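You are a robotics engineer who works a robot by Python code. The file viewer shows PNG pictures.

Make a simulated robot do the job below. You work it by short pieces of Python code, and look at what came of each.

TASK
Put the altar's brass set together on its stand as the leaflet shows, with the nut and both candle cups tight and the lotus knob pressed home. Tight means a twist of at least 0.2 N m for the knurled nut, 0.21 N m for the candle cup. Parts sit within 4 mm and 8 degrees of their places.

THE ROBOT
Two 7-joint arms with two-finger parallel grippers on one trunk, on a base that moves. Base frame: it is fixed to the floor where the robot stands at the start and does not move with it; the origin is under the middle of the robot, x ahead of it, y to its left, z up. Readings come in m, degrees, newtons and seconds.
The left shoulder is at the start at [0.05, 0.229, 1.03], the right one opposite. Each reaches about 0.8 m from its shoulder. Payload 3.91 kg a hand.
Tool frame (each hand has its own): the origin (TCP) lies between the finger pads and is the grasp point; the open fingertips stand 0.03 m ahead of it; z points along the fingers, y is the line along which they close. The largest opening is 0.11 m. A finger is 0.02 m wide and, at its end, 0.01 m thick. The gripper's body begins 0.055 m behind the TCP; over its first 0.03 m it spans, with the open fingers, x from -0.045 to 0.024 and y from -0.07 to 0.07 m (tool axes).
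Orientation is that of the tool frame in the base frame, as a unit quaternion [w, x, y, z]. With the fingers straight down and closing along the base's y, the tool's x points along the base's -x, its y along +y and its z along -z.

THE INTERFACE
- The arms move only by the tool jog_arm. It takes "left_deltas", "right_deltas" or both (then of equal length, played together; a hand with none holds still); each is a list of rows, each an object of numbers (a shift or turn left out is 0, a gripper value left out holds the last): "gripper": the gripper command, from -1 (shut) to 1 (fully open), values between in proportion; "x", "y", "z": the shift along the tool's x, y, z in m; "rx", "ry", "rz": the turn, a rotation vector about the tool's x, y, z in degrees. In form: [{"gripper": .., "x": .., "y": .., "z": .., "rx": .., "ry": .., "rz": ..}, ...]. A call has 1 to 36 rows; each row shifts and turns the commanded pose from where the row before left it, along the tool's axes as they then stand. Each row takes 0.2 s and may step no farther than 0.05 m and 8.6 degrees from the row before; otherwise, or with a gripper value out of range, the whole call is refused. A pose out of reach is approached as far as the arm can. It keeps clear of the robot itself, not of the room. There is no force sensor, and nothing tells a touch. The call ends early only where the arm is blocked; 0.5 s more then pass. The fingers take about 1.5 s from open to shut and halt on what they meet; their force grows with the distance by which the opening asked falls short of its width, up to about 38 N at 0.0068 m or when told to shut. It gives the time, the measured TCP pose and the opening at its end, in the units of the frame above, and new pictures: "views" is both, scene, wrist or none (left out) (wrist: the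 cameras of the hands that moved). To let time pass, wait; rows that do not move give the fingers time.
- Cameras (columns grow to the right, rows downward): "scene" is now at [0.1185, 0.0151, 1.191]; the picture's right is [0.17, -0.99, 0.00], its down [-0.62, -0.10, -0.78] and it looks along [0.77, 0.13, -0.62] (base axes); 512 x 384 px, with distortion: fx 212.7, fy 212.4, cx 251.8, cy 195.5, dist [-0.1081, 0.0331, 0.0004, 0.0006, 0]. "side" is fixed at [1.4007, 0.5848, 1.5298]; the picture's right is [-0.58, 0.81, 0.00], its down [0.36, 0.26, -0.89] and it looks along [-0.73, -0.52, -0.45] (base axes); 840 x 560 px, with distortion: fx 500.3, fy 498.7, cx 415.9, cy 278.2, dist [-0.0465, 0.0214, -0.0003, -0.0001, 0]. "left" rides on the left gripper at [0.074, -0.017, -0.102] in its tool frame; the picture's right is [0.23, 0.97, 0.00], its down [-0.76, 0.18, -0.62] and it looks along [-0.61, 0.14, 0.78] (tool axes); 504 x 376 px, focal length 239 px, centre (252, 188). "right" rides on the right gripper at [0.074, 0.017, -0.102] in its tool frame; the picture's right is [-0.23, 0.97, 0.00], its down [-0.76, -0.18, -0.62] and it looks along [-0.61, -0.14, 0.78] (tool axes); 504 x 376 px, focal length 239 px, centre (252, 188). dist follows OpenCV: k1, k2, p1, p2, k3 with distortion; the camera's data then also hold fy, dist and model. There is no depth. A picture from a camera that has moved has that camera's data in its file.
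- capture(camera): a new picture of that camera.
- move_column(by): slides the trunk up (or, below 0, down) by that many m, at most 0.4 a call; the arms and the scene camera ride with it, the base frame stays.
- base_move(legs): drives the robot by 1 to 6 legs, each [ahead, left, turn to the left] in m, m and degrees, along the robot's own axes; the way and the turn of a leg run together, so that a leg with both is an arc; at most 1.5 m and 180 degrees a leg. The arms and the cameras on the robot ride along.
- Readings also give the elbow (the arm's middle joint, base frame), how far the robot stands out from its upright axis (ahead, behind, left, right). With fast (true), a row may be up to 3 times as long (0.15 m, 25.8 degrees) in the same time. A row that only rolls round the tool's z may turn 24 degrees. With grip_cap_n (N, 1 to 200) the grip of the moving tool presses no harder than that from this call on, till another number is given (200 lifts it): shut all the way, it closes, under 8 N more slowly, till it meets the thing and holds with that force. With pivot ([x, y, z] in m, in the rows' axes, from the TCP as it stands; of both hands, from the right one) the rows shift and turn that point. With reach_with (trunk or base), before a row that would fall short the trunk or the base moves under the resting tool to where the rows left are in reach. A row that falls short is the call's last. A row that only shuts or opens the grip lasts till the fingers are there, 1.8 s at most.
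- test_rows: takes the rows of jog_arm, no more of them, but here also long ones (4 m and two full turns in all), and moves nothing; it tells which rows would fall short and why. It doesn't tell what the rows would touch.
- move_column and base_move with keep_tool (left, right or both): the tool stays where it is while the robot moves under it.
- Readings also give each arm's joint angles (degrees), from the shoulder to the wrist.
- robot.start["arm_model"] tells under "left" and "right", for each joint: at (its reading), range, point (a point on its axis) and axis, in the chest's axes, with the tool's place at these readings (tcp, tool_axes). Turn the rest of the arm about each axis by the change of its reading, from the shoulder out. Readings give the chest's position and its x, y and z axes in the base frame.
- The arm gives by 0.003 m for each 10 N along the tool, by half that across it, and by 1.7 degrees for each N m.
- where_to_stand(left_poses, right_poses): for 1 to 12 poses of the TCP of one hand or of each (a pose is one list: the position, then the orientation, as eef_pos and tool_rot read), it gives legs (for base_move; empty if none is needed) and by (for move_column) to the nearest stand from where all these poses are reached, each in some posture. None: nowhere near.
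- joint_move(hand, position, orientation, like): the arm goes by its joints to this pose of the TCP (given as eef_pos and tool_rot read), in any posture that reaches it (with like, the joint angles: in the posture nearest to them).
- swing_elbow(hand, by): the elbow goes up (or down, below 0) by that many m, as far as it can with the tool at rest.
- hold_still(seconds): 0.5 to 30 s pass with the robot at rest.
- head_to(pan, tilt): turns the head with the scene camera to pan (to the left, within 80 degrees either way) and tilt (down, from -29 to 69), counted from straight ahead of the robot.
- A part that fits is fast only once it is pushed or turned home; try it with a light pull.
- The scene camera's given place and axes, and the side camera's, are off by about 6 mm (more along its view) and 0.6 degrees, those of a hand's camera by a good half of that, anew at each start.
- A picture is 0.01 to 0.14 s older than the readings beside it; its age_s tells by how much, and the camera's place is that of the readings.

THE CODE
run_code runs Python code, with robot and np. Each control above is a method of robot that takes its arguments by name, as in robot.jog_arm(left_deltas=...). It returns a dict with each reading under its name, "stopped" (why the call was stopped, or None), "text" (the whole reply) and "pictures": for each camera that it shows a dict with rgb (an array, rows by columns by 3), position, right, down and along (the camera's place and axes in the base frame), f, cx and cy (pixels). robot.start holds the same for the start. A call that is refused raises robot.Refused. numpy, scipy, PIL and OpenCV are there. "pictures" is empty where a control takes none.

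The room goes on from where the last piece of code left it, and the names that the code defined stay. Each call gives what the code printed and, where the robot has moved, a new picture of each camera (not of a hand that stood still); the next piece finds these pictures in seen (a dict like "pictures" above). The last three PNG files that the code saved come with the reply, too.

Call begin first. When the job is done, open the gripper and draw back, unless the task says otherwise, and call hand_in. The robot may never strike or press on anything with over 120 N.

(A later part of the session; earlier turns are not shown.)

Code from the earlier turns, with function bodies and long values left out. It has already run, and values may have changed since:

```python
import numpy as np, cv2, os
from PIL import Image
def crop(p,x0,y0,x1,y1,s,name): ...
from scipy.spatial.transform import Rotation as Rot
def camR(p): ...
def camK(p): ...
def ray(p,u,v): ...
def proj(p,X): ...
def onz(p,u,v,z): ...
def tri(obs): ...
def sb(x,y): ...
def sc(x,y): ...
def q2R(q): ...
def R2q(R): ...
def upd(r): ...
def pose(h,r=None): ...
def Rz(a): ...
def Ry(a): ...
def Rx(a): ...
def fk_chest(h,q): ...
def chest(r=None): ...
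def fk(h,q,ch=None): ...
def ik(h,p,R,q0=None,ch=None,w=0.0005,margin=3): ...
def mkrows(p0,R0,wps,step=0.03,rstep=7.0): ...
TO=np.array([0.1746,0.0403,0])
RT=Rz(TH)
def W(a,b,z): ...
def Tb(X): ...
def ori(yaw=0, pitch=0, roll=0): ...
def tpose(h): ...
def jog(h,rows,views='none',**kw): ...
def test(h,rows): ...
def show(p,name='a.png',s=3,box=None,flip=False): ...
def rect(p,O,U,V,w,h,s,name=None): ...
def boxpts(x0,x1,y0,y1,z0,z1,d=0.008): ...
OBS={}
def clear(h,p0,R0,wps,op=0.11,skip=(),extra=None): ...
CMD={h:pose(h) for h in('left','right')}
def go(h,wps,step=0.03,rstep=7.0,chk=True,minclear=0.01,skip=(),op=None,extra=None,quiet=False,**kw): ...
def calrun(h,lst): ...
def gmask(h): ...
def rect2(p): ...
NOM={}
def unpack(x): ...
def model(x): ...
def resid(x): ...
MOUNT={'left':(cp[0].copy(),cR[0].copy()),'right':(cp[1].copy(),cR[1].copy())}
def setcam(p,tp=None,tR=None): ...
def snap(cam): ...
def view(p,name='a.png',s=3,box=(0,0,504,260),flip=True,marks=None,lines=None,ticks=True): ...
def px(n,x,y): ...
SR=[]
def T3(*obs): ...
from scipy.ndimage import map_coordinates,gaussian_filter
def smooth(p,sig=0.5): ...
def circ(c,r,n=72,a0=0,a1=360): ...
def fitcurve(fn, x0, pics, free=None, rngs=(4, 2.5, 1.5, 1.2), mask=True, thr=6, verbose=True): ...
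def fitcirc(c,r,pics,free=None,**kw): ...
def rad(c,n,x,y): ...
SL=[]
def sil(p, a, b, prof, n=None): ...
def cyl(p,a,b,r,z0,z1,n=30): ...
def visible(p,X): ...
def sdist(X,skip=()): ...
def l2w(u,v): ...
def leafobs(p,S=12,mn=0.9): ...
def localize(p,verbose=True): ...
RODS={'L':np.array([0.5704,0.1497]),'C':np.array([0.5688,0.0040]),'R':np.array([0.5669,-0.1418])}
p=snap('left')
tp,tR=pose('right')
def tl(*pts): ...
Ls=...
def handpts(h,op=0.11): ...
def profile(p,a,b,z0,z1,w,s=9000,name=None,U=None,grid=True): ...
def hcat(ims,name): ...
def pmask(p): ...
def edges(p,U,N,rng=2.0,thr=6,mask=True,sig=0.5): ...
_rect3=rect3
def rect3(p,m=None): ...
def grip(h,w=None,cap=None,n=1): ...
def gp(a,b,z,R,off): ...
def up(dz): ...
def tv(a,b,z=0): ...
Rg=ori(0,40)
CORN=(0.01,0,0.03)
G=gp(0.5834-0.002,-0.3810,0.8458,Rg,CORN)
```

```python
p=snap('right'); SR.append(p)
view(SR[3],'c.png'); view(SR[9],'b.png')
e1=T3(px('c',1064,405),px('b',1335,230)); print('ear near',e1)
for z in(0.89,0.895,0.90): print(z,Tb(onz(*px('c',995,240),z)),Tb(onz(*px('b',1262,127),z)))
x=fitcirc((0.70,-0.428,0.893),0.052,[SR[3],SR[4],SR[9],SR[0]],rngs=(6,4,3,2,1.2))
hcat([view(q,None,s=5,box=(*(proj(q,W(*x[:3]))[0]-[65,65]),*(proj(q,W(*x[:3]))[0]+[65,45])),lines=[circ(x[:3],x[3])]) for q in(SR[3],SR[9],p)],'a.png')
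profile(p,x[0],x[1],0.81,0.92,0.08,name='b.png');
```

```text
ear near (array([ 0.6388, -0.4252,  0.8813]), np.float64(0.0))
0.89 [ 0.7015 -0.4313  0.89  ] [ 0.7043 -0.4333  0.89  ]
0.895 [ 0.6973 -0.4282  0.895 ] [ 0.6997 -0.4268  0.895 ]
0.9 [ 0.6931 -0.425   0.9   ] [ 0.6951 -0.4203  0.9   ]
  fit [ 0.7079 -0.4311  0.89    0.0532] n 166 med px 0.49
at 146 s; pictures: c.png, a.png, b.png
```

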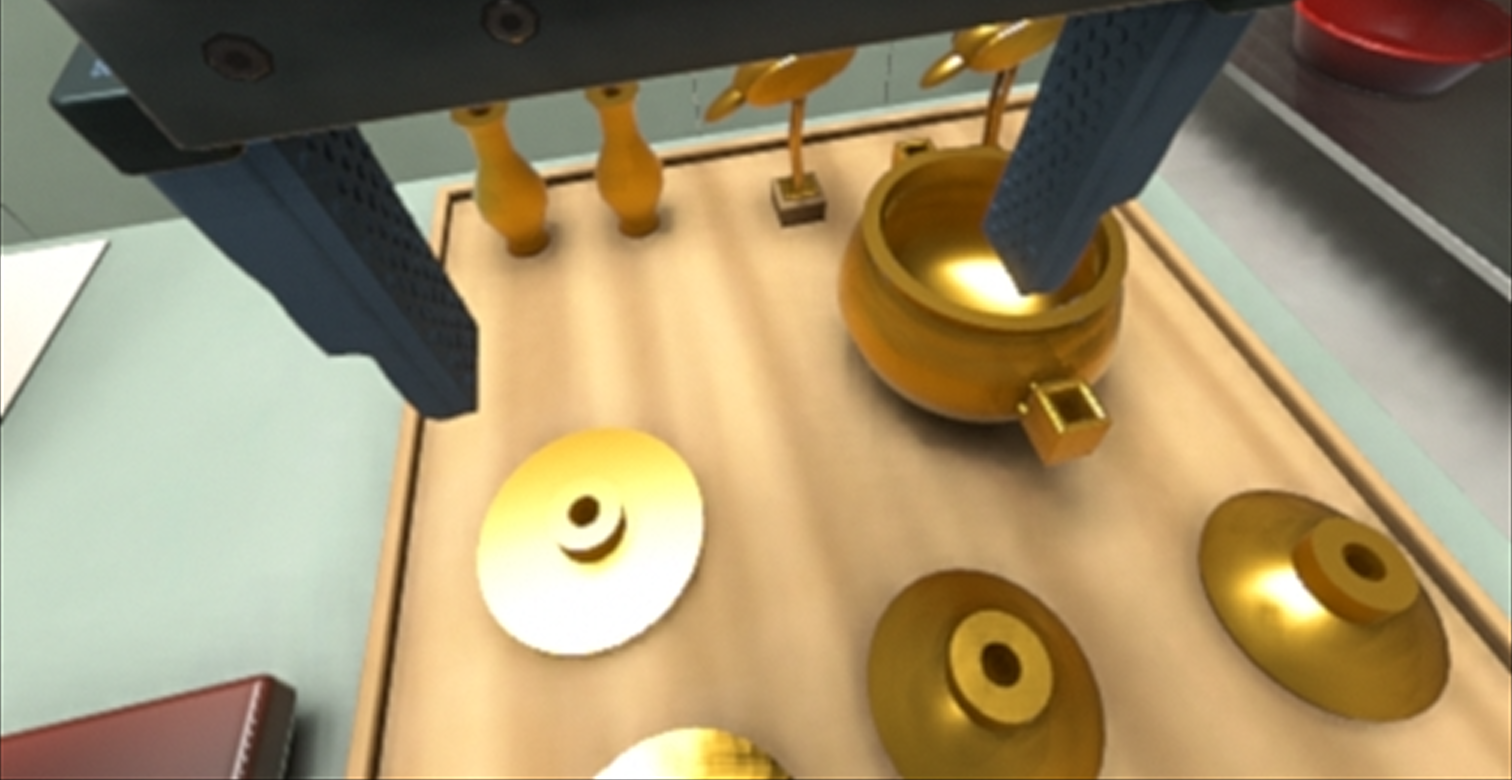

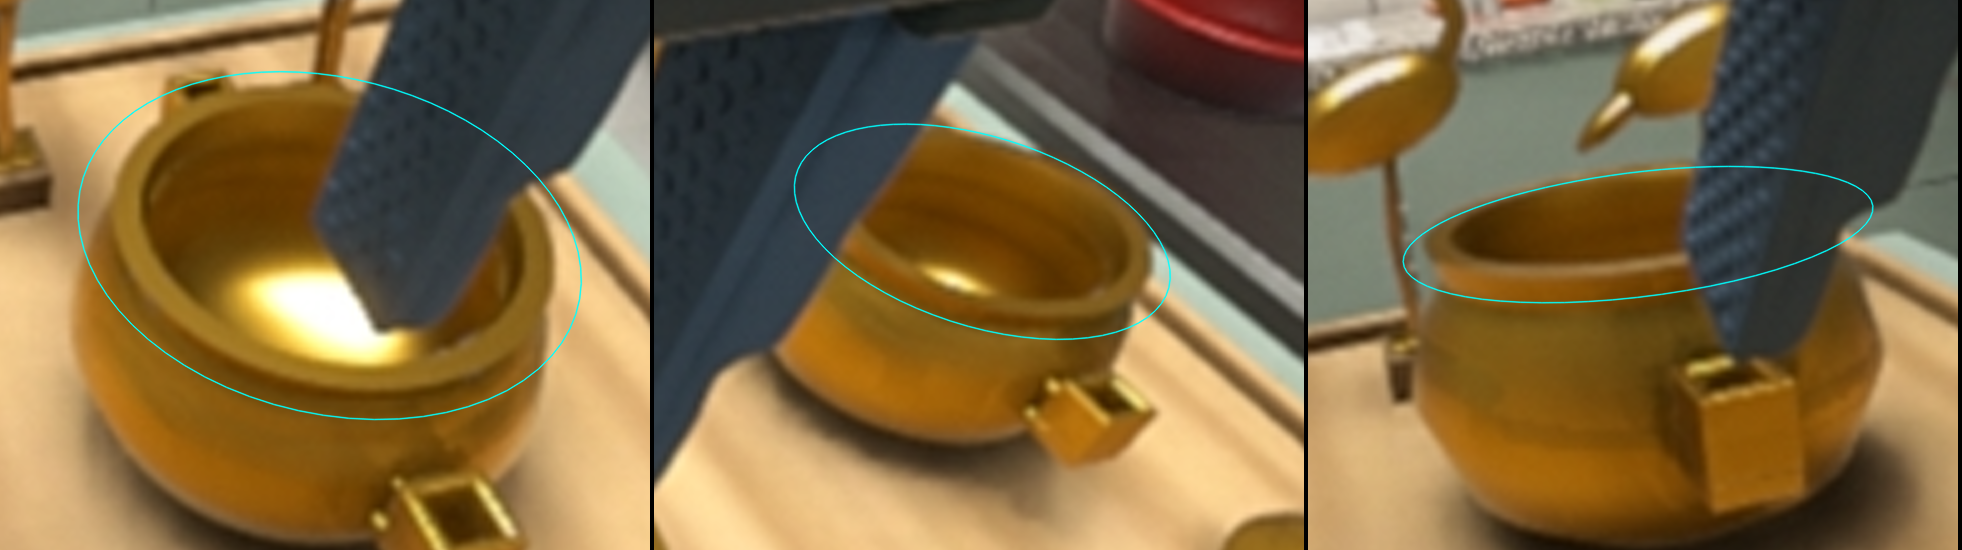

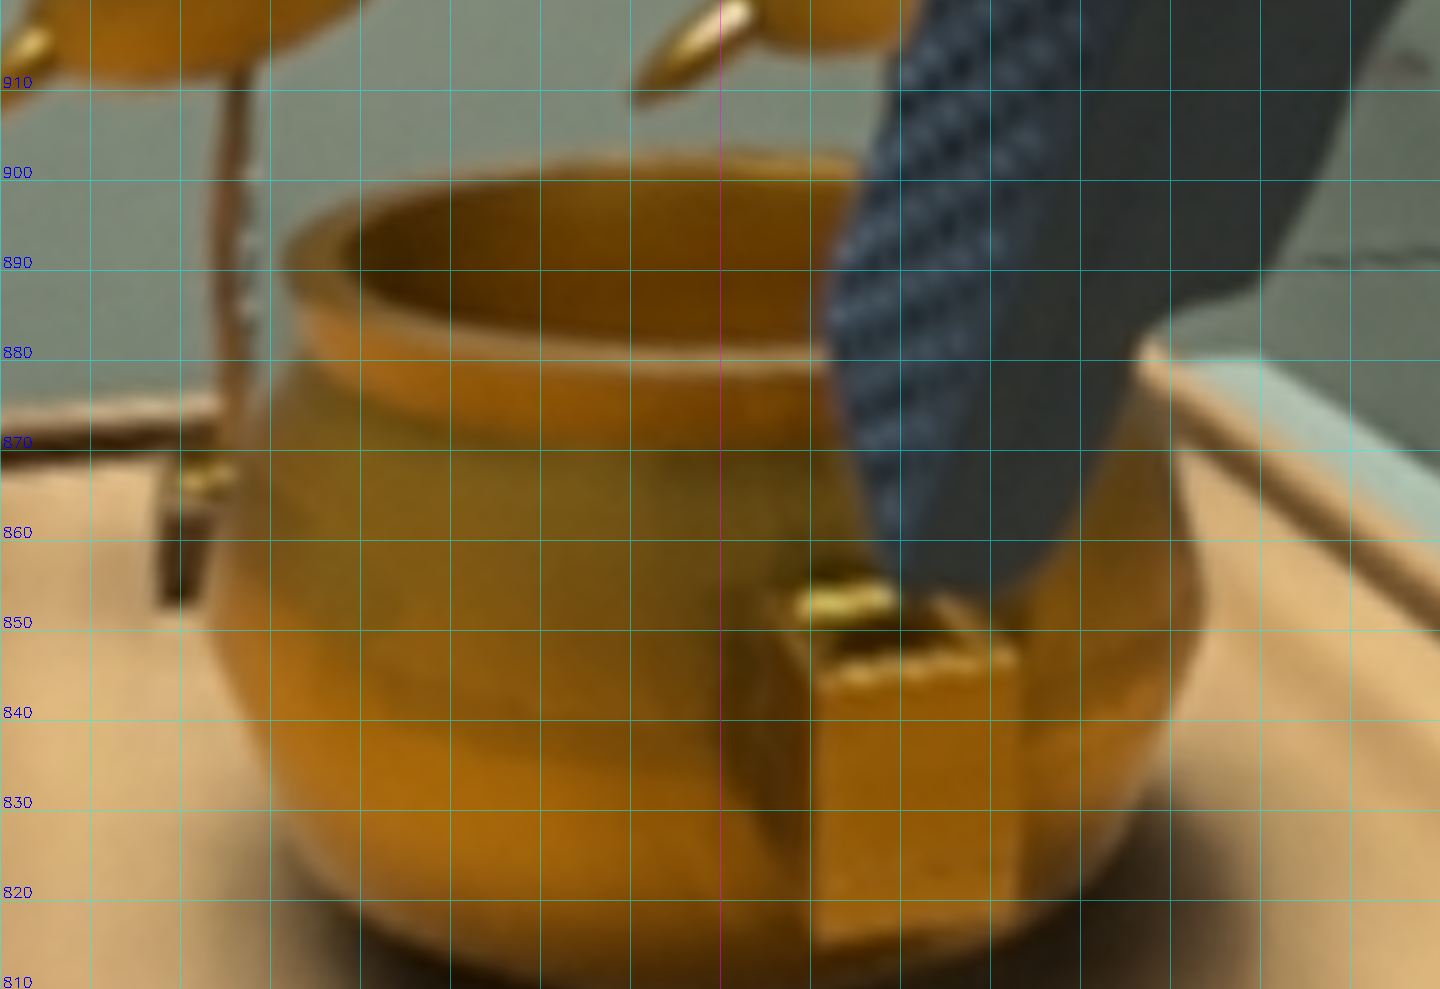

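```python
xo=fitcirc((0.703,-0.429,0.893),0.047,[SR[3],SR[4],SR[9],SR[0],p],rngs=(2,1.5,1.2)); xi=fitcirc((0.703,-0.429,0.893),0.041,[SR[3],SR[9],SR[0],p],rngs=(2,1.5,1.2))
OBS['bowl']=(0.703,-0.429,0.055,0.8,0.895); OBS['bowl_e1']=(0.6388,-0.4252,0.013,0.8,0.882); OBS['bowl_e2']=(0.767,-0.433,0.013,0.8,0.882)
go('right',[(G+up(0.014),Rg)],step=0.015,minclear=0.005)
p=snap('right'); pA=p
def footL(p,a,b,zt): return [circ((a,b,zt),0.013),circ((a,b,zt),0.005),circ((a,b,zt-0.027),0.0338)]
def fingerL(p):
    tp,tR=p['T']; o=p['op']/2
    return [np.array([(0.01,s*o,0),(0.01,s*o,0.03),(-0.01,s*o,0.03),(-0.01,s*o,0)])@tR.T+tp for s in(1,-1)]
view(p,'a.png',s=7,box=(150,50,360,200),lines=footL(p,0.5834,-0.381,0.8565)+fingerL(p));
```

```text
fit [ 0.7055 -0.4314  0.8935  0.0469] n 203 med px 0.30
  fit [ 0.7022 -0.4282  0.8937  0.0428] n 132 med px 0.33
right at [ 0.5688 -0.3808  0.8881] err mm [-1.   0.2 -1.1] deg [0.11 0.04 0.35] q [  83   64 -109   92   52  -34   53] open 0.0557 clr (0.0152, 'footA', 1.0)
at 148 s; pictures: scene, right, side, a.png
```

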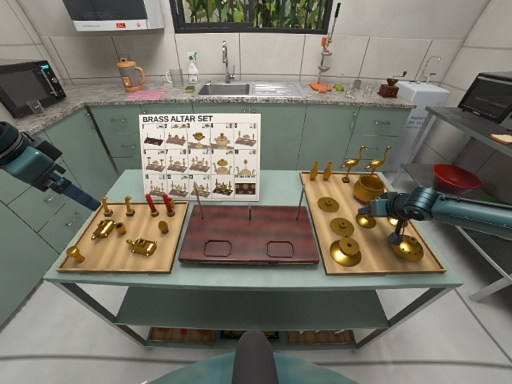

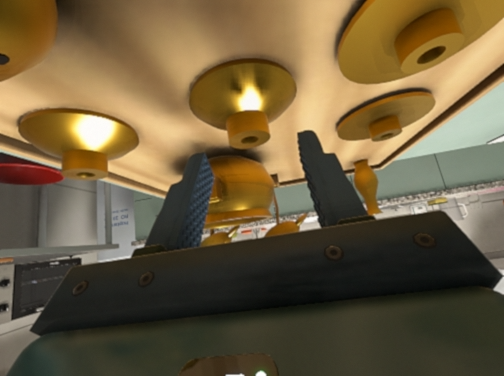

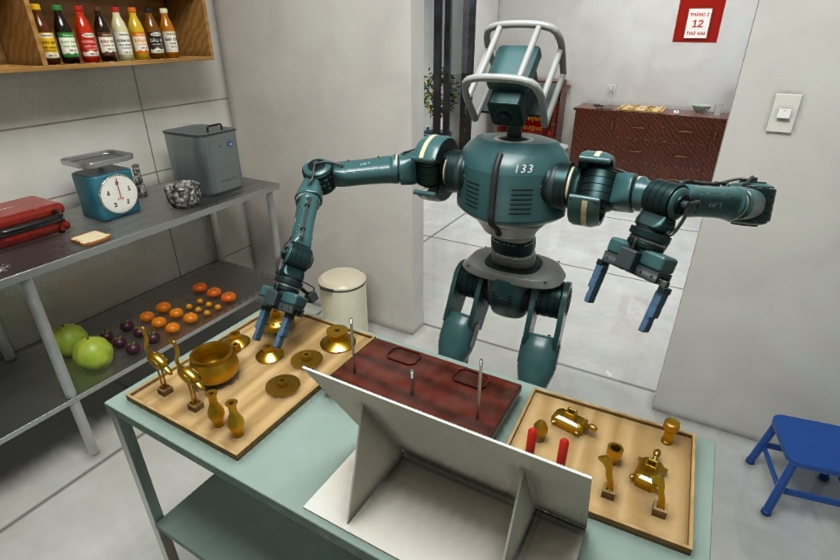

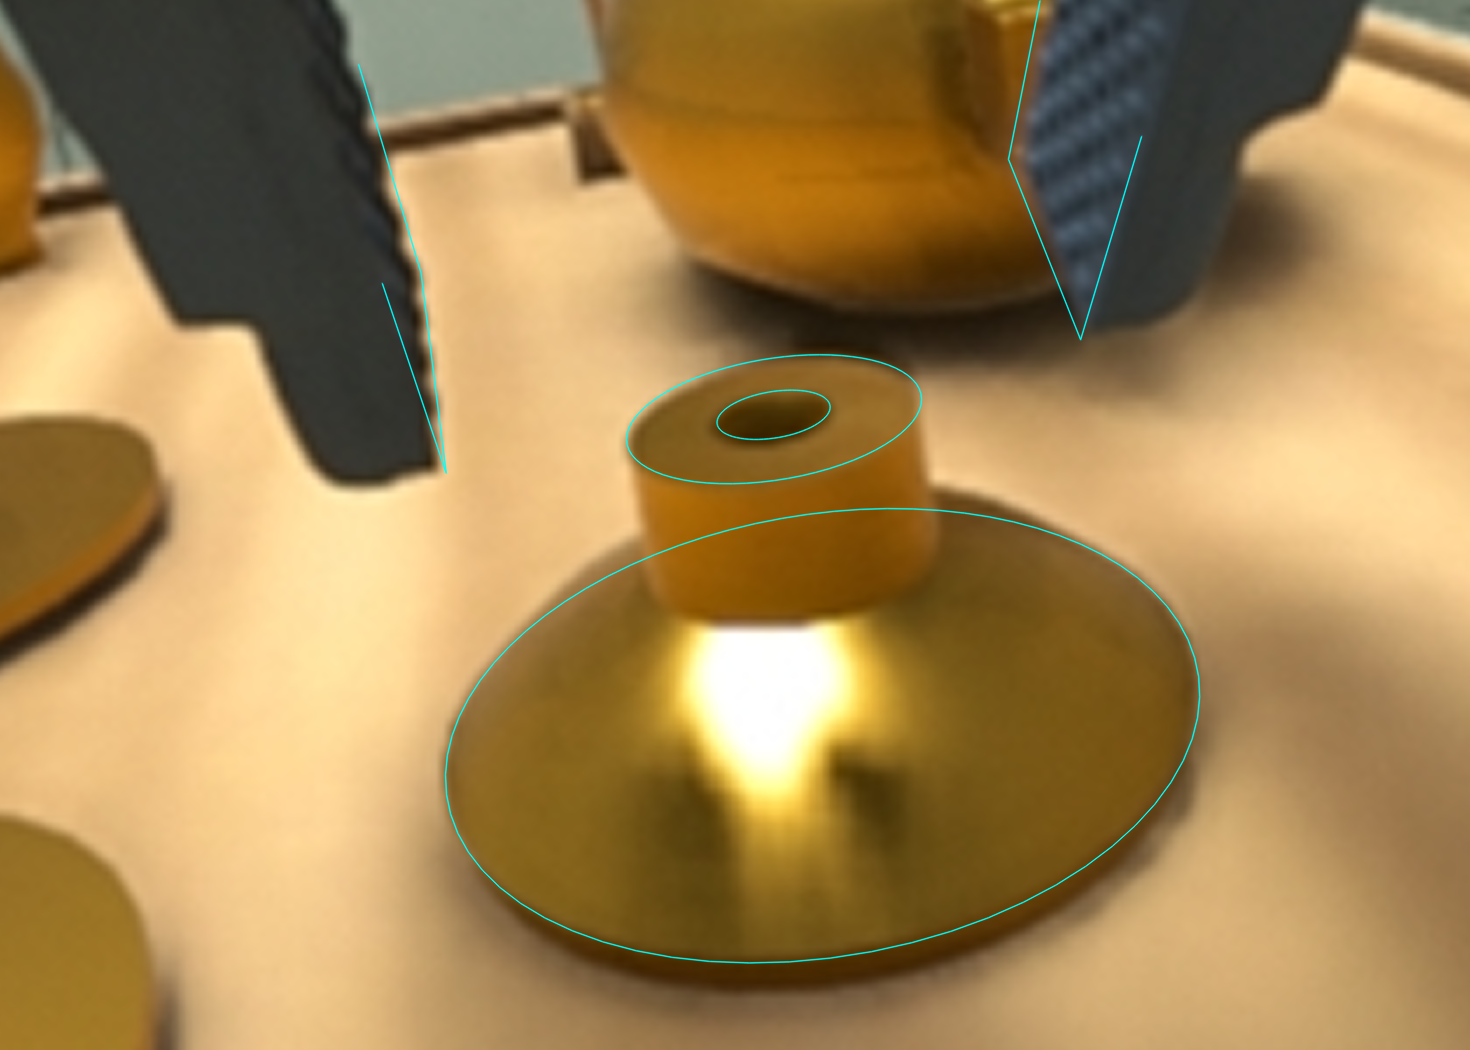

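```python
def modelL(M,pos,Rp,p):
    c=Rp.T@(Tb(p['position'])-pos); ph=np.arctan2(c[1],c[0]); D=np.hypot(c[0],c[1]); out=[]
    for e in M:
        if e[0]=='c':   # circle z,r,half-angle round the camera-facing side[,start]
            z,r_,ha=e[1:4]; off=np.radians(e[4]) if len(e)>4 else 0
            t=ph+off+np.radians(np.linspace(-ha,ha,max(12,int(np.radians(2*ha)*r_/0.0012)))); out.append(np.stack([r_*np.cos(t),r_*np.sin(t),z+0*t],1))
        elif e[0]=='s': # silhouette of profile [(z,r),...]
            pr=np.array(e[1],float); z=np.linspace(pr[0,0],pr[-1,0],max(6,int((pr[-1,0]-pr[0,0])/0.001))); r_=np.interp(z,pr[:,0],pr[:,1]); dr=np.gradient(r_,z)
            cs=np.clip((r_+dr*(c[2]-z))/D,-1,1)
            for s in(1,-1):
                t=ph+s*np.arccos(cs); out.append(np.stack([r_*np.cos(t),r_*np.sin(t),z],1))
        elif e[0]=='l':
            A,B=np.array(e[1],float),np.array(e[2],float); n=max(6,int(np.linalg.norm(B-A)/0.0008)); out.append(A+np.linspace(0.08,0.92,n)[:,None]*(B-A))
    return [(o@Rp.T+pos)@RT.T+TO for o in out]
def rotv(x): return Rot.from_rotvec([x[0],x[1],0]).as_matrix()@Rz(np.degrees(x[2]))
def fitpart(M,pos,pics,free=(0,1,2),rv=(0,0,0),**kw):
    kw.setdefault('rngs',(3,2,1.5,1.2))
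    x=fitcurve(lambda x,p:modelL(M,x[:3],rotv(x[3:]*20),p),[*pos,*(np.array(rv)/20)],pics,free=list(free),verbose=False,**kw)
    x[3:]*=20; print('  part',x[:3],'rot deg',np.round(np.degrees(x[3:]),2)); return x
def partL(M,x,p): return modelL(M,np.array(x[:3]),rotv(x[3:]) if len(x)>3 else np.eye(3),p)
def around(p,X,w,h=None):
    u=proj(p,X)[0]; h=h or w; return (u[0]-w,u[1]-h,u[0]+w,u[1]+h)
def mfoot(H=0.030,hb=0.018,R=0.0338,rh=0.0128): return [('c',H,rh,180),('c',H,0.005,180),('s',[(hb+0.001,rh),(H,rh)]),('c',hb,rh,80),('c',0,R,75)]
x=fitcurve(lambda x,p:modelL(mfoot(x[3],x[4],x[5],x[6]),x[:3],np.eye(3),p),[0.5834,-0.381,0.8265,0.03,0.018,0.0338,0.0128],[pA],free=[0,1,2,3,4,6],rngs=(2.5,2,1.2))
MF=mfoot(*x[3:]); xA=x[:3]
go('right',[(G+tv(0.001,0,0.0005),Rg)],step=0.01,minclear=0.002)
p0=snap('right'); x0=fitpart(MF,xA,[p0])
def intool(p,x): 
    tp,tR=p['T']; return tR.T@(W(*x[:3])-tp), tR.T@RT@(rotv(x[3:]) if len(x)>3 else np.eye(3))
print('corner rel. to foot base',Tb(p0['T'][0]+p0['T'][1]@CORN)-x0[:3])
view(p0,'a.png',s=7,box=(150,70,360,200),lines=partL(MF,x0,p0));
```

```text
Traceback (most recent call last):
  File "code30", line 25, in <module>
    x=fitcurve(lambda x,p:modelL(mfoot(x[3],x[4],x[5],x[6]),x[:3],np.eye(3),p),[0.5834,-0.381,0.8265,0.03,0.018,0.0338,0.0128],[pA],free=[0,1,2,3,4,6],rngs=(2.5,2,1.2))
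  File "code16", line 42, in fitcurve
    s=least_squares(f,x[free],loss='cauchy',f_scale=max(0.25,rng/5),x_scale=0.001); x[free]=s.x
  File "code16", line 40, in f
    if ok.any(): out.append(((proj(p,cache[id(p)][j][ok])-E)*N).sum(1))
                                     ~~~~~~~~~~~~~~~^^^^
IndexError: boolean index did not match indexed array along axis 0; size of axis is 10 but size of corresponding boolean axis is 11
at 148 s; pictures: none, as the robot has not moved
```

```python
def modelL(M,pos,Rp,p):
    c=Rp.T@(Tb(p['position'])-pos); ph=np.arctan2(c[1],c[0]); D=np.hypot(c[0],c[1]); out=[]
    for e in M:
        if e[0]=='c':
            z,r_,ha=e[1:4]; off=np.radians(e[4]) if len(e)>4 else 0
            t=ph+off+np.radians(np.linspace(-ha,ha,max(12,int(ha/3)))); out.append(np.stack([r_*np.cos(t),r_*np.sin(t),z+0*t],1))
        elif e[0]=='s':
            pr=np.array(e[1],float); z=np.linspace(pr[0,0],pr[-1,0],e[2] if len(e)>2 else 16); r_=np.interp(z,pr[:,0],pr[:,1]); dr=np.gradient(r_,z)
            cs=np.clip((r_+dr*(c[2]-z))/D,-1,1)
            for s in(1,-1):
                t=ph+s*np.arccos(cs); out.append(np.stack([r_*np.cos(t),r_*np.sin(t),z],1))
        elif e[0]=='l':
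            A,B=np.array(e[1],float),np.array(e[2],float); out.append(A+np.linspace(0.1,0.9,e[3] if len(e)>3 else 12)[:,None]*(B-A))
    return [(o@Rp.T+pos)@RT.T+TO for o in out]
x=fitcurve(lambda x,p:modelL(mfoot(x[3],x[4],x[5],x[6]),x[:3],np.eye(3),p),[0.5834,-0.381,0.8265,0.03,0.018,0.0338,0.0128],[pA],free=[0,1,2,3,4,6],rngs=(2.5,2,1.2))
MF=mfoot(*x[3:]); xA=x[:3]
go('right',[(G+tv(0.001,0,0.0005),Rg)],step=0.01,minclear=0.002)
p0=snap('right'); x0=fitpart(MF,xA,[p0])
def intool(p,x): 
    tp,tR=p['T']; return tR.T@(W(*x[:3])-tp), tR.T@RT@(rotv(x[3:]) if len(x)>3 else np.eye(3))
print('corner rel. to foot base',Tb(p0['T'][0]+p0['T'][1]@CORN)-x0[:3])
view(p0,'a.png',s=7,box=(150,70,360,200),lines=partL(MF,x0,p0));
```

```text
fit [ 0.5852 -0.3811  0.8254  0.0297  0.0168  0.0338  0.013 ] n 199 med px 0.19
right at [ 0.5701 -0.3827  0.8758] err mm [-0.7 -1.7  0.1] deg [0.11 0.04 0.35] q [  82   63 -109   91   51  -33   53] open 0.0557 clr (0.0113, 'footA_b', 1.0)
  part [ 0.5852 -0.3826  0.8266] rot deg [0. 0. 0.]
corner rel. to foot base [-0.0035  0.      0.0198]
at 148 s; pictures: scene, right, side, a.png
```

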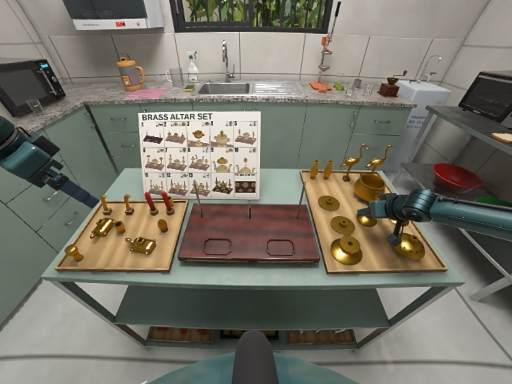

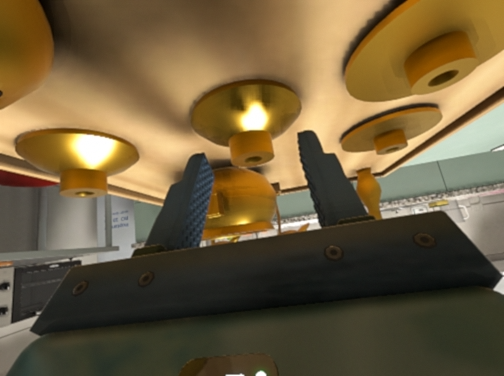

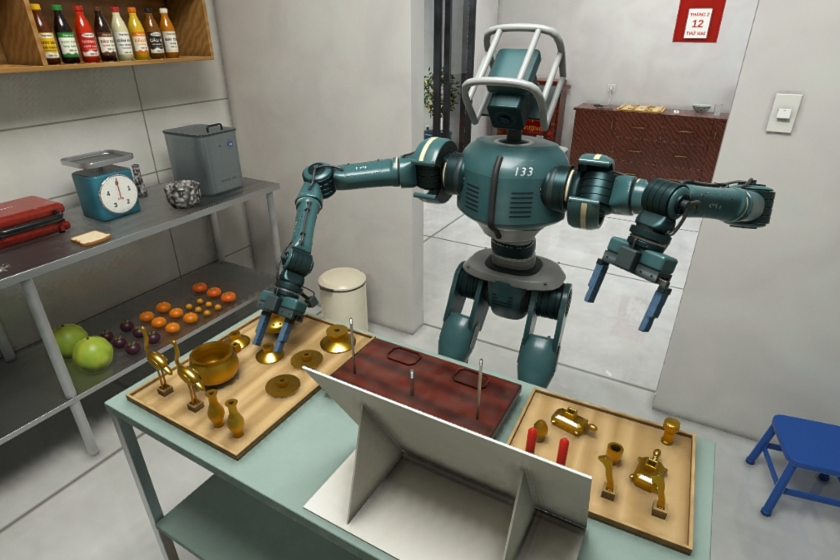

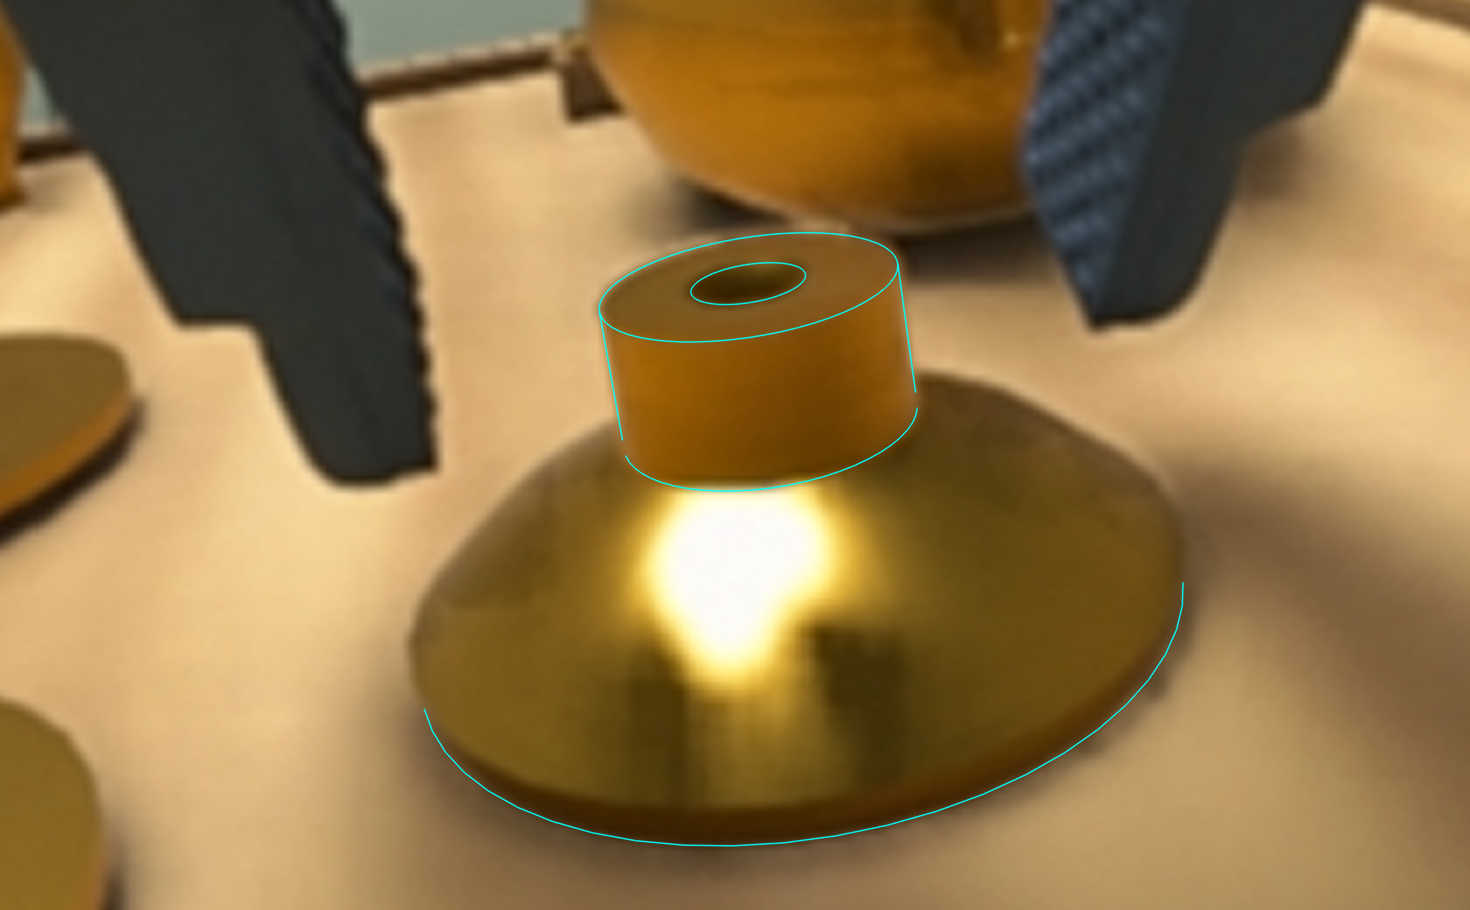

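```python
x=fitcurve(lambda x,p:modelL(mfoot(x[3],x[4],x[5],x[6]),x[:3],np.eye(3),p),[0.5834,-0.381,0.8265,0.03,0.017,0.0335,0.0129],[pA,p0,SR[-1],SR[4],SR[2],SR[3],SR[9],SR[1]],rngs=(2.5,2,1.2))
MF=mfoot(*x[3:]); HF=x[3]
x0=fitpart(MF,x0[:3],[p0]); print('corner rel. to foot base',Tb(p0['T'][0]+p0['T'][1]@CORN)-x0[:3])
go('right',[(CMD['right'][0]+tv(0.0005,0,-0.0015),Rg)],step=0.01,minclear=0.002)
grip('right',None,cap=30)
p1=snap('right'); x1=fitpart(MF,x0[:3],[p1],free=(0,1,2,3,4)); print(intool(p1,x1)[0])
for k in('footA','footA_b'): OBS.pop(k)
go('right',[(CMD['right'][0]+up(0.03),Rg)],step=0.01)
p2=snap('right'); x2=fitpart(MF,x1[:3]+up(0.03),[p2],free=(0,1,2,3,4)); print(intool(p2,x2)[0])
hcat([view(q,None,s=6,box=(175,70,325,200),lines=partL(MF,xx,q)) for q,xx in((p1,x1),(p2,x2))],'a.png')
```

```text
fit [ 0.5832 -0.3808  0.8279  0.0287  0.0161  0.0333  0.0129] n 1255 med px 0.29
  part [ 0.582  -0.3824  0.8288] rot deg [0. 0. 0.]
corner rel. to foot base [-0.0003 -0.0002  0.0176]
right at [ 0.5724 -0.381   0.8745] err mm [1.1 0.  0.3] deg [0.11 0.04 0.35] q [  82   63 -109   90   51  -33   53] open 0.0557 clr (0.0098, 'footA_b', 1.0)
right opening 0.0255
  part [ 0.5825 -0.3812  0.8292] rot deg [-0.56 -0.14  0.  ]
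[ 0.0217 -0.0005  0.0423]
right at [ 0.5721 -0.3788  0.9047] err mm [0.9 2.2 0.5] deg [0.08 0.04 0.1 ] q [  85   64 -107   93   54  -37   50] open 0.0255 clr (0.0178, 'table', 0.0)
  part [ 0.5818 -0.3788  0.8587] rot deg [ 0.01 -0.04  0.  ]
[ 0.0222 -0.0001  0.0415]
at 152 s; pictures: scene, right, side, a.png
```

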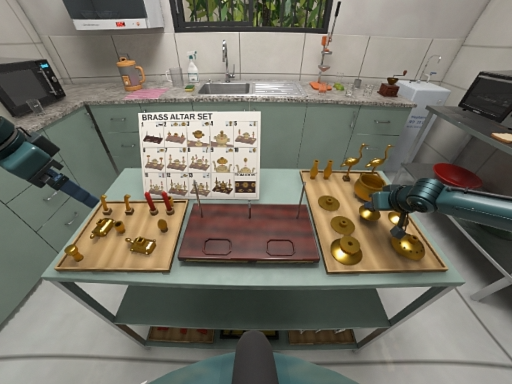

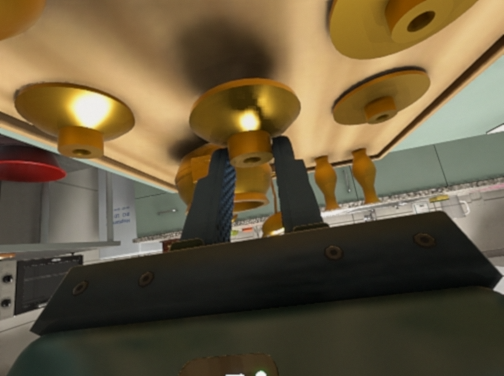

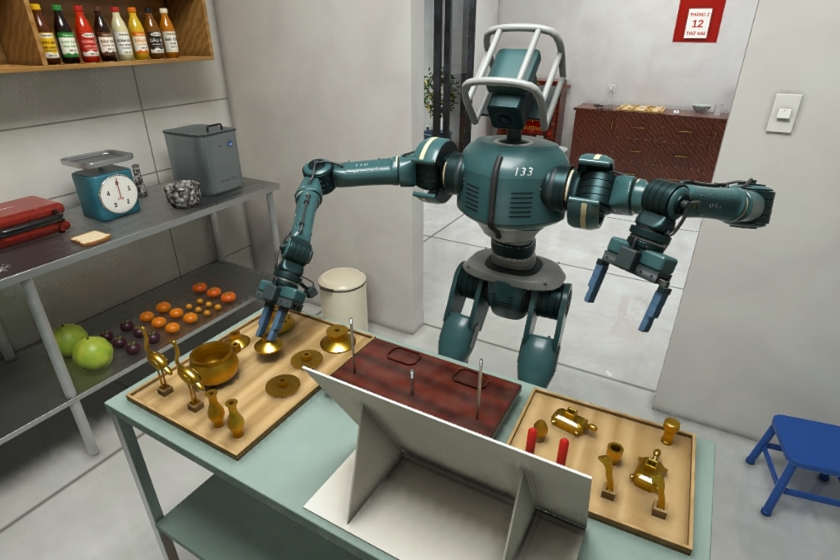

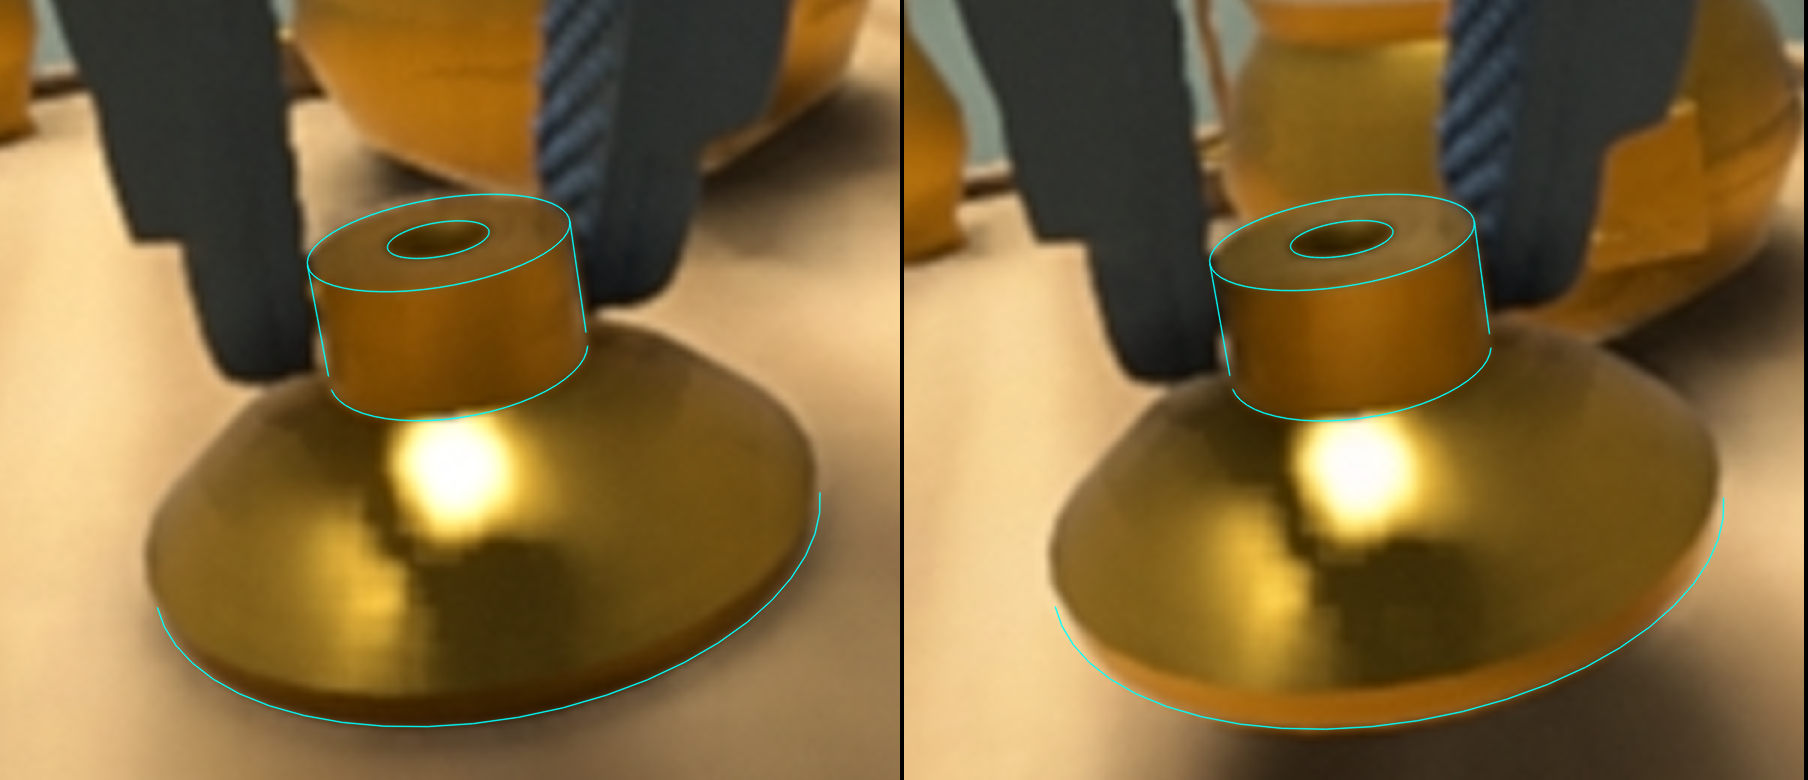

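```python
HELD={}
def revpts(prof,n=16):
    pr=np.array(prof); out=[]
    for z in np.linspace(pr[0,0],pr[-1,0],max(3,int((pr[-1,0]-pr[0,0])/0.006)+1)):
        r_=np.interp(z,pr[:,0],pr[:,1]); t=np.linspace(0,2*np.pi,n,endpoint=False); out.append(np.stack([r_*np.cos(t),r_*np.sin(t),z+0*t],1))
    r0=pr[0,1]
    for f in(0.3,0.65): out.append(np.stack([f*r0*np.cos(t),f*r0*np.sin(t),pr[0,0]+0*t],1))
    return np.vstack(out)
def hold(h,off,Rrel,pts): HELD[h]=dict(off=np.array(off),R=Rrel,pts=pts,ex=pts@Rrel.T+off)
def place_pose(h,a,b,z,R): return W(a,b,z)-R@HELD[h]['off']
def heldpose(h,p=None):
    tp,tR=p['T'] if p is not None else pose(h)
    Rp=RT.T@tR@HELD[h]['R']; yaw=np.arctan2(Rp[1,0],Rp[0,0]); t=Rot.from_matrix(Rp@Rz(-np.degrees(yaw))).as_rotvec()
    return np.r_[Tb(tp+tR@HELD[h]['off']),t[0],t[1],yaw]
o,Rr=intool(p2,x2); hold('right',o+Rg.T@tv(0.001,0,0),Rg.T@RT,revpts([(0,0.034),(0.004,0.034),(0.017,0.013),(0.03,0.013)]))
Rp_=ori(25,40)
go('right',[(CMD['right'][0]+up(0.19),Rg),(place_pose('right',0.53,-0.05,1.05,Rp_),Rp_),(place_pose('right',*RODS['L'],1.04,Rp_),Rp_),(place_pose('right',*RODS['L'],1.012,Rp_),Rp_,0.01)],extra=HELD['right']['ex'])
go('left',[(W(0.55,0.31,1.06),ori(-85,48))])
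pr=snap('right'); pl=snap('left'); localize(pr); localize(pl)
xh=heldpose('right',pr); print(xh)
def rodL(p,n,z0=0.90): return cyl(p,*RODS[n],0.0028 if n!='C' else 0.0038,z0 if n!='C' else 0.86,0.9955 if n!='C' else 0.9155)
hcat([view(q,None,s=s_,box=around(q,W(*RODS['L'],1.005),w_,w_*0.85),lines=partL(MF,xh,q)+rodL(q,'L')) for q,s_,w_ in((pr,6,75),(pl,10,45))],'a.png')
```

```text
right at [0.5593 0.1456 1.0583] err mm [-1.4  0.3  0.3] deg [-0.22  0.12  0.02] q [ 98  -4 -97  72  66 -62  60] open 0.0255 clr (0.0169, 'rodL', 4.0)
left at [0.5522 0.3095 1.0595] err mm [ 2.2 -0.5 -0.5] deg [-0.39 -0.05 -0.54] q [  96   56 -100   64  143  -78  -84] open 0.1101 clr (0.1085, 'cand1', 1.0)
  loc 62 n 197 d mm [ 0.99 -0.46 -0.89] deg [0.08 0.03 0.  ] sd [0.07 0.07 0.09] res 0.04 true-cmd [-0.57  0.06 -0.21]
  loc 63 n 185 d mm [-0.26  0.45 -0.39] deg [ 0.04 -0.16  0.18] sd [0.08 0.06 0.09] res 0.04 true-cmd [ 1.98 -0.08 -0.89]
[ 0.5696  0.1497  1.0117 -0.0026  0.0043  0.4369]
at 160 s; pictures: scene, right, left, side, a.png
```

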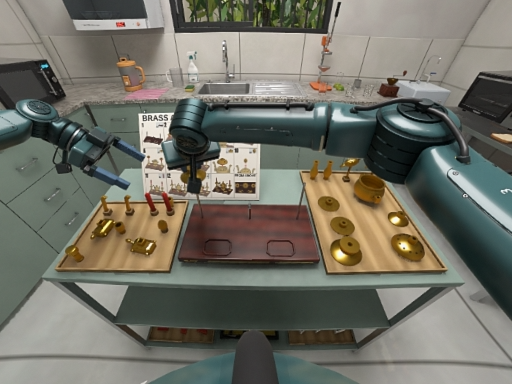

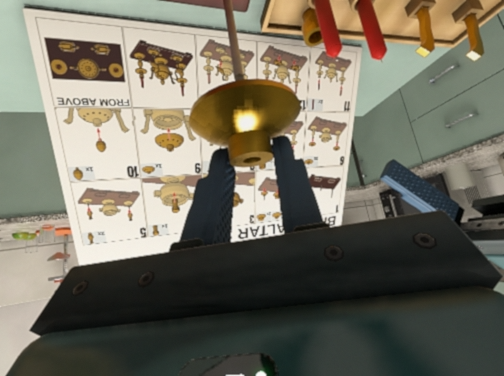

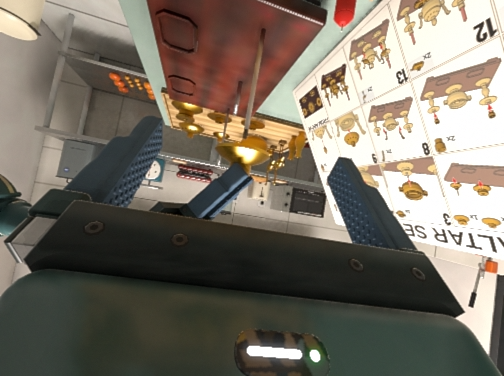

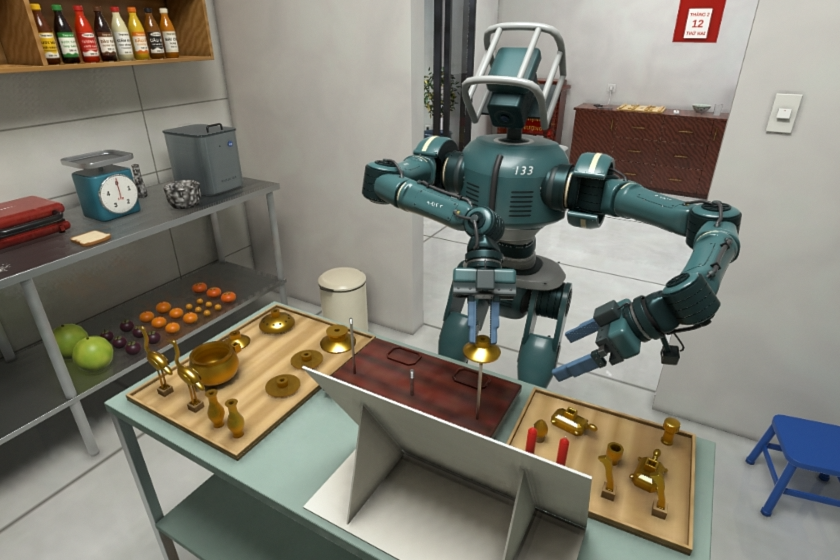

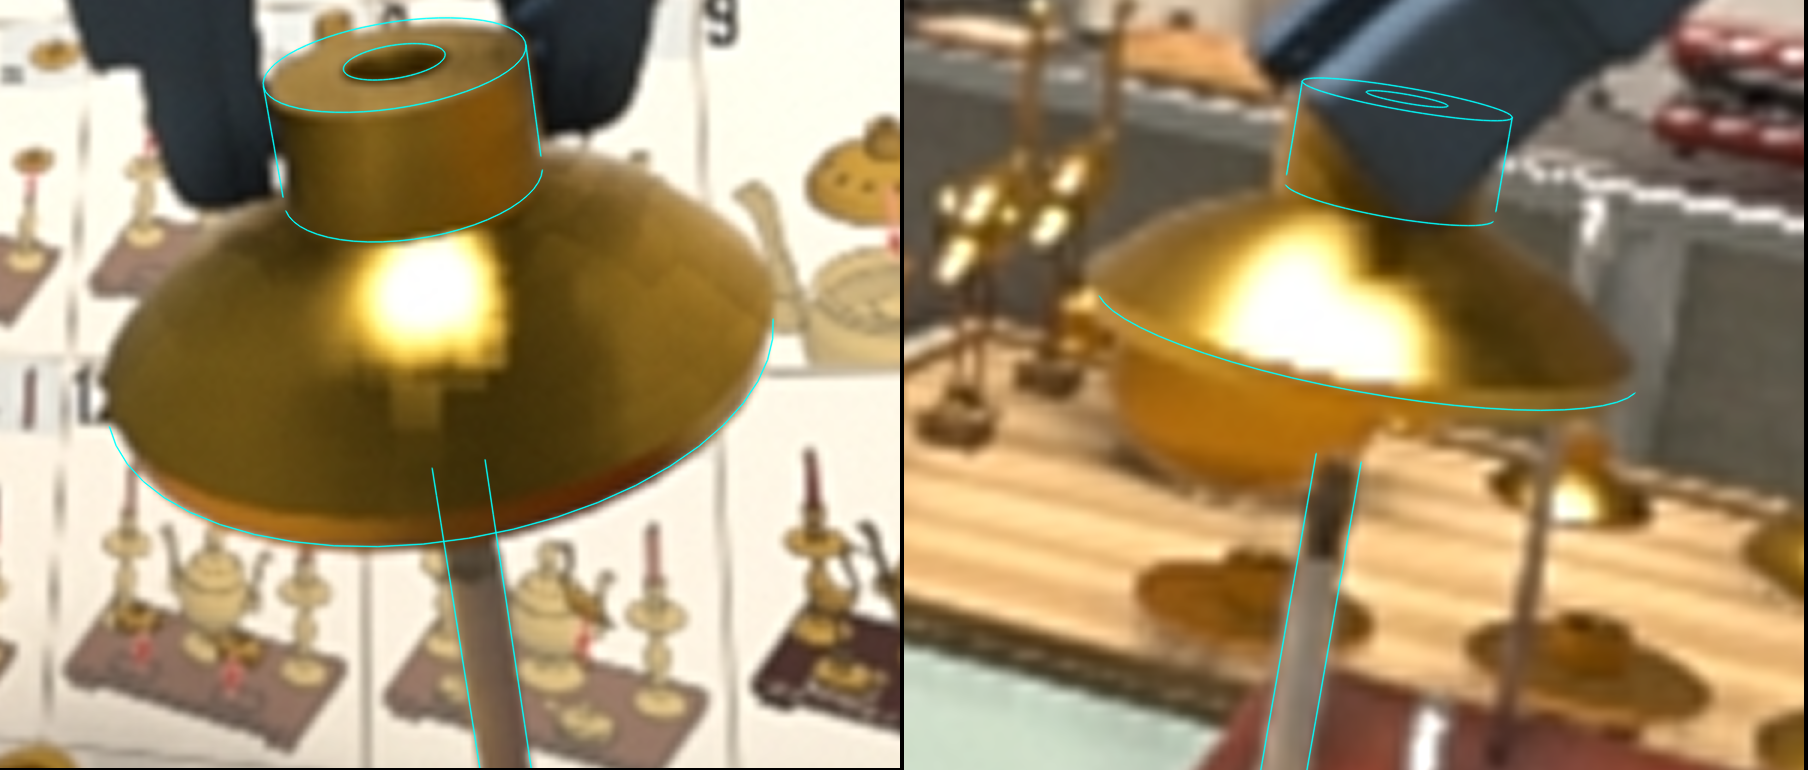

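```python
x=fitcurve(lambda x,p:modelL(mfoot(x[3],x[4],x[5],x[6]),x[:3],np.eye(3),p)[2:] if p is pl else modelL(mfoot(x[3],x[4],x[5],x[6]),x[:3],np.eye(3),p),[0.571,0.1497,1.0115,0.029,0.0165,0.0337,0.0129],[pr,pl],rngs=(1.5,1.2,1.0))
MF=mfoot(*x[3:])
o,Rr=intool(pr,x[:3]); print(o,HELD['right']['off']); HELD['right']['off']=o
d=np.r_[RODS['L']-x[:2],0]; print('corr',d*1000)
def nudge(h,da,db,dz,step=0.01,**kw):
    kw.setdefault('minclear',None)
    return go(h,[(CMD[h][0]+tv(da,db,dz),CMD[h][1])],step=step,**kw)
nudge('right',d[0],d[1],-0.010); nudge('right',0,0,-0.025,step=0.003)
pr=snap('right'); pl=snap('left'); localize(pr); localize(pl)
xh=heldpose('right',pr); print(xh); xf=fitpart(MF,xh[:3],[pr],free=(0,1,2,3,4))
hcat([view(q,None,s=s_,box=around(q,W(*RODS['L'],0.99),w_,w_*0.85),lines=partL(MF,xh,q)+rodL(q,'L')) for q,s_,w_ in((pr,6,75),(pl,10,45))],'a.png')
```

```text
fit [0.5714 0.1502 1.0097 0.0297 0.0169 0.0329 0.0129] n 188 med px 0.18
[ 0.0213 -0.0003  0.0448] [ 0.0214 -0.0001  0.0421]
corr [-0.9803 -0.4893  0.    ]
right at [0.5604 0.1446 1.0475] err mm [ 0.7 -0.1 -0.5] deg [-0.13  0.24  0.07] q [ 98  -4 -99  73  66 -60  61] open 0.0255 clr None
right at [0.5587 0.1453 1.0236] err mm [-1.   0.6  0.6] deg [ 0.1  -0.09  0.24] q [  95   -4 -100   74   62  -59   64] open 0.0255 clr None
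  loc 64 n 162 d mm [ 0.27 -0.99 -0.75] deg [ 0.11 -0.08 -0.08] sd [0.07 0.07 0.1 ] res 0.04 true-cmd [-0.75 -0.43 -0.17]
  loc 65 n 189 d mm [-0.45  0.39 -0.33] deg [ 0.1  -0.08  0.01] sd [0.07 0.05 0.08] res 0.04 true-cmd [ 1.74  0.37 -1.13]
[ 0.5706  0.1495  0.9749  0.0036 -0.0031  0.4391]
  part [0.5703 0.1492 0.9749] rot deg [-0.09 -0.34  0.  ]
at 163 s; pictures: scene, right, side, a.png
```

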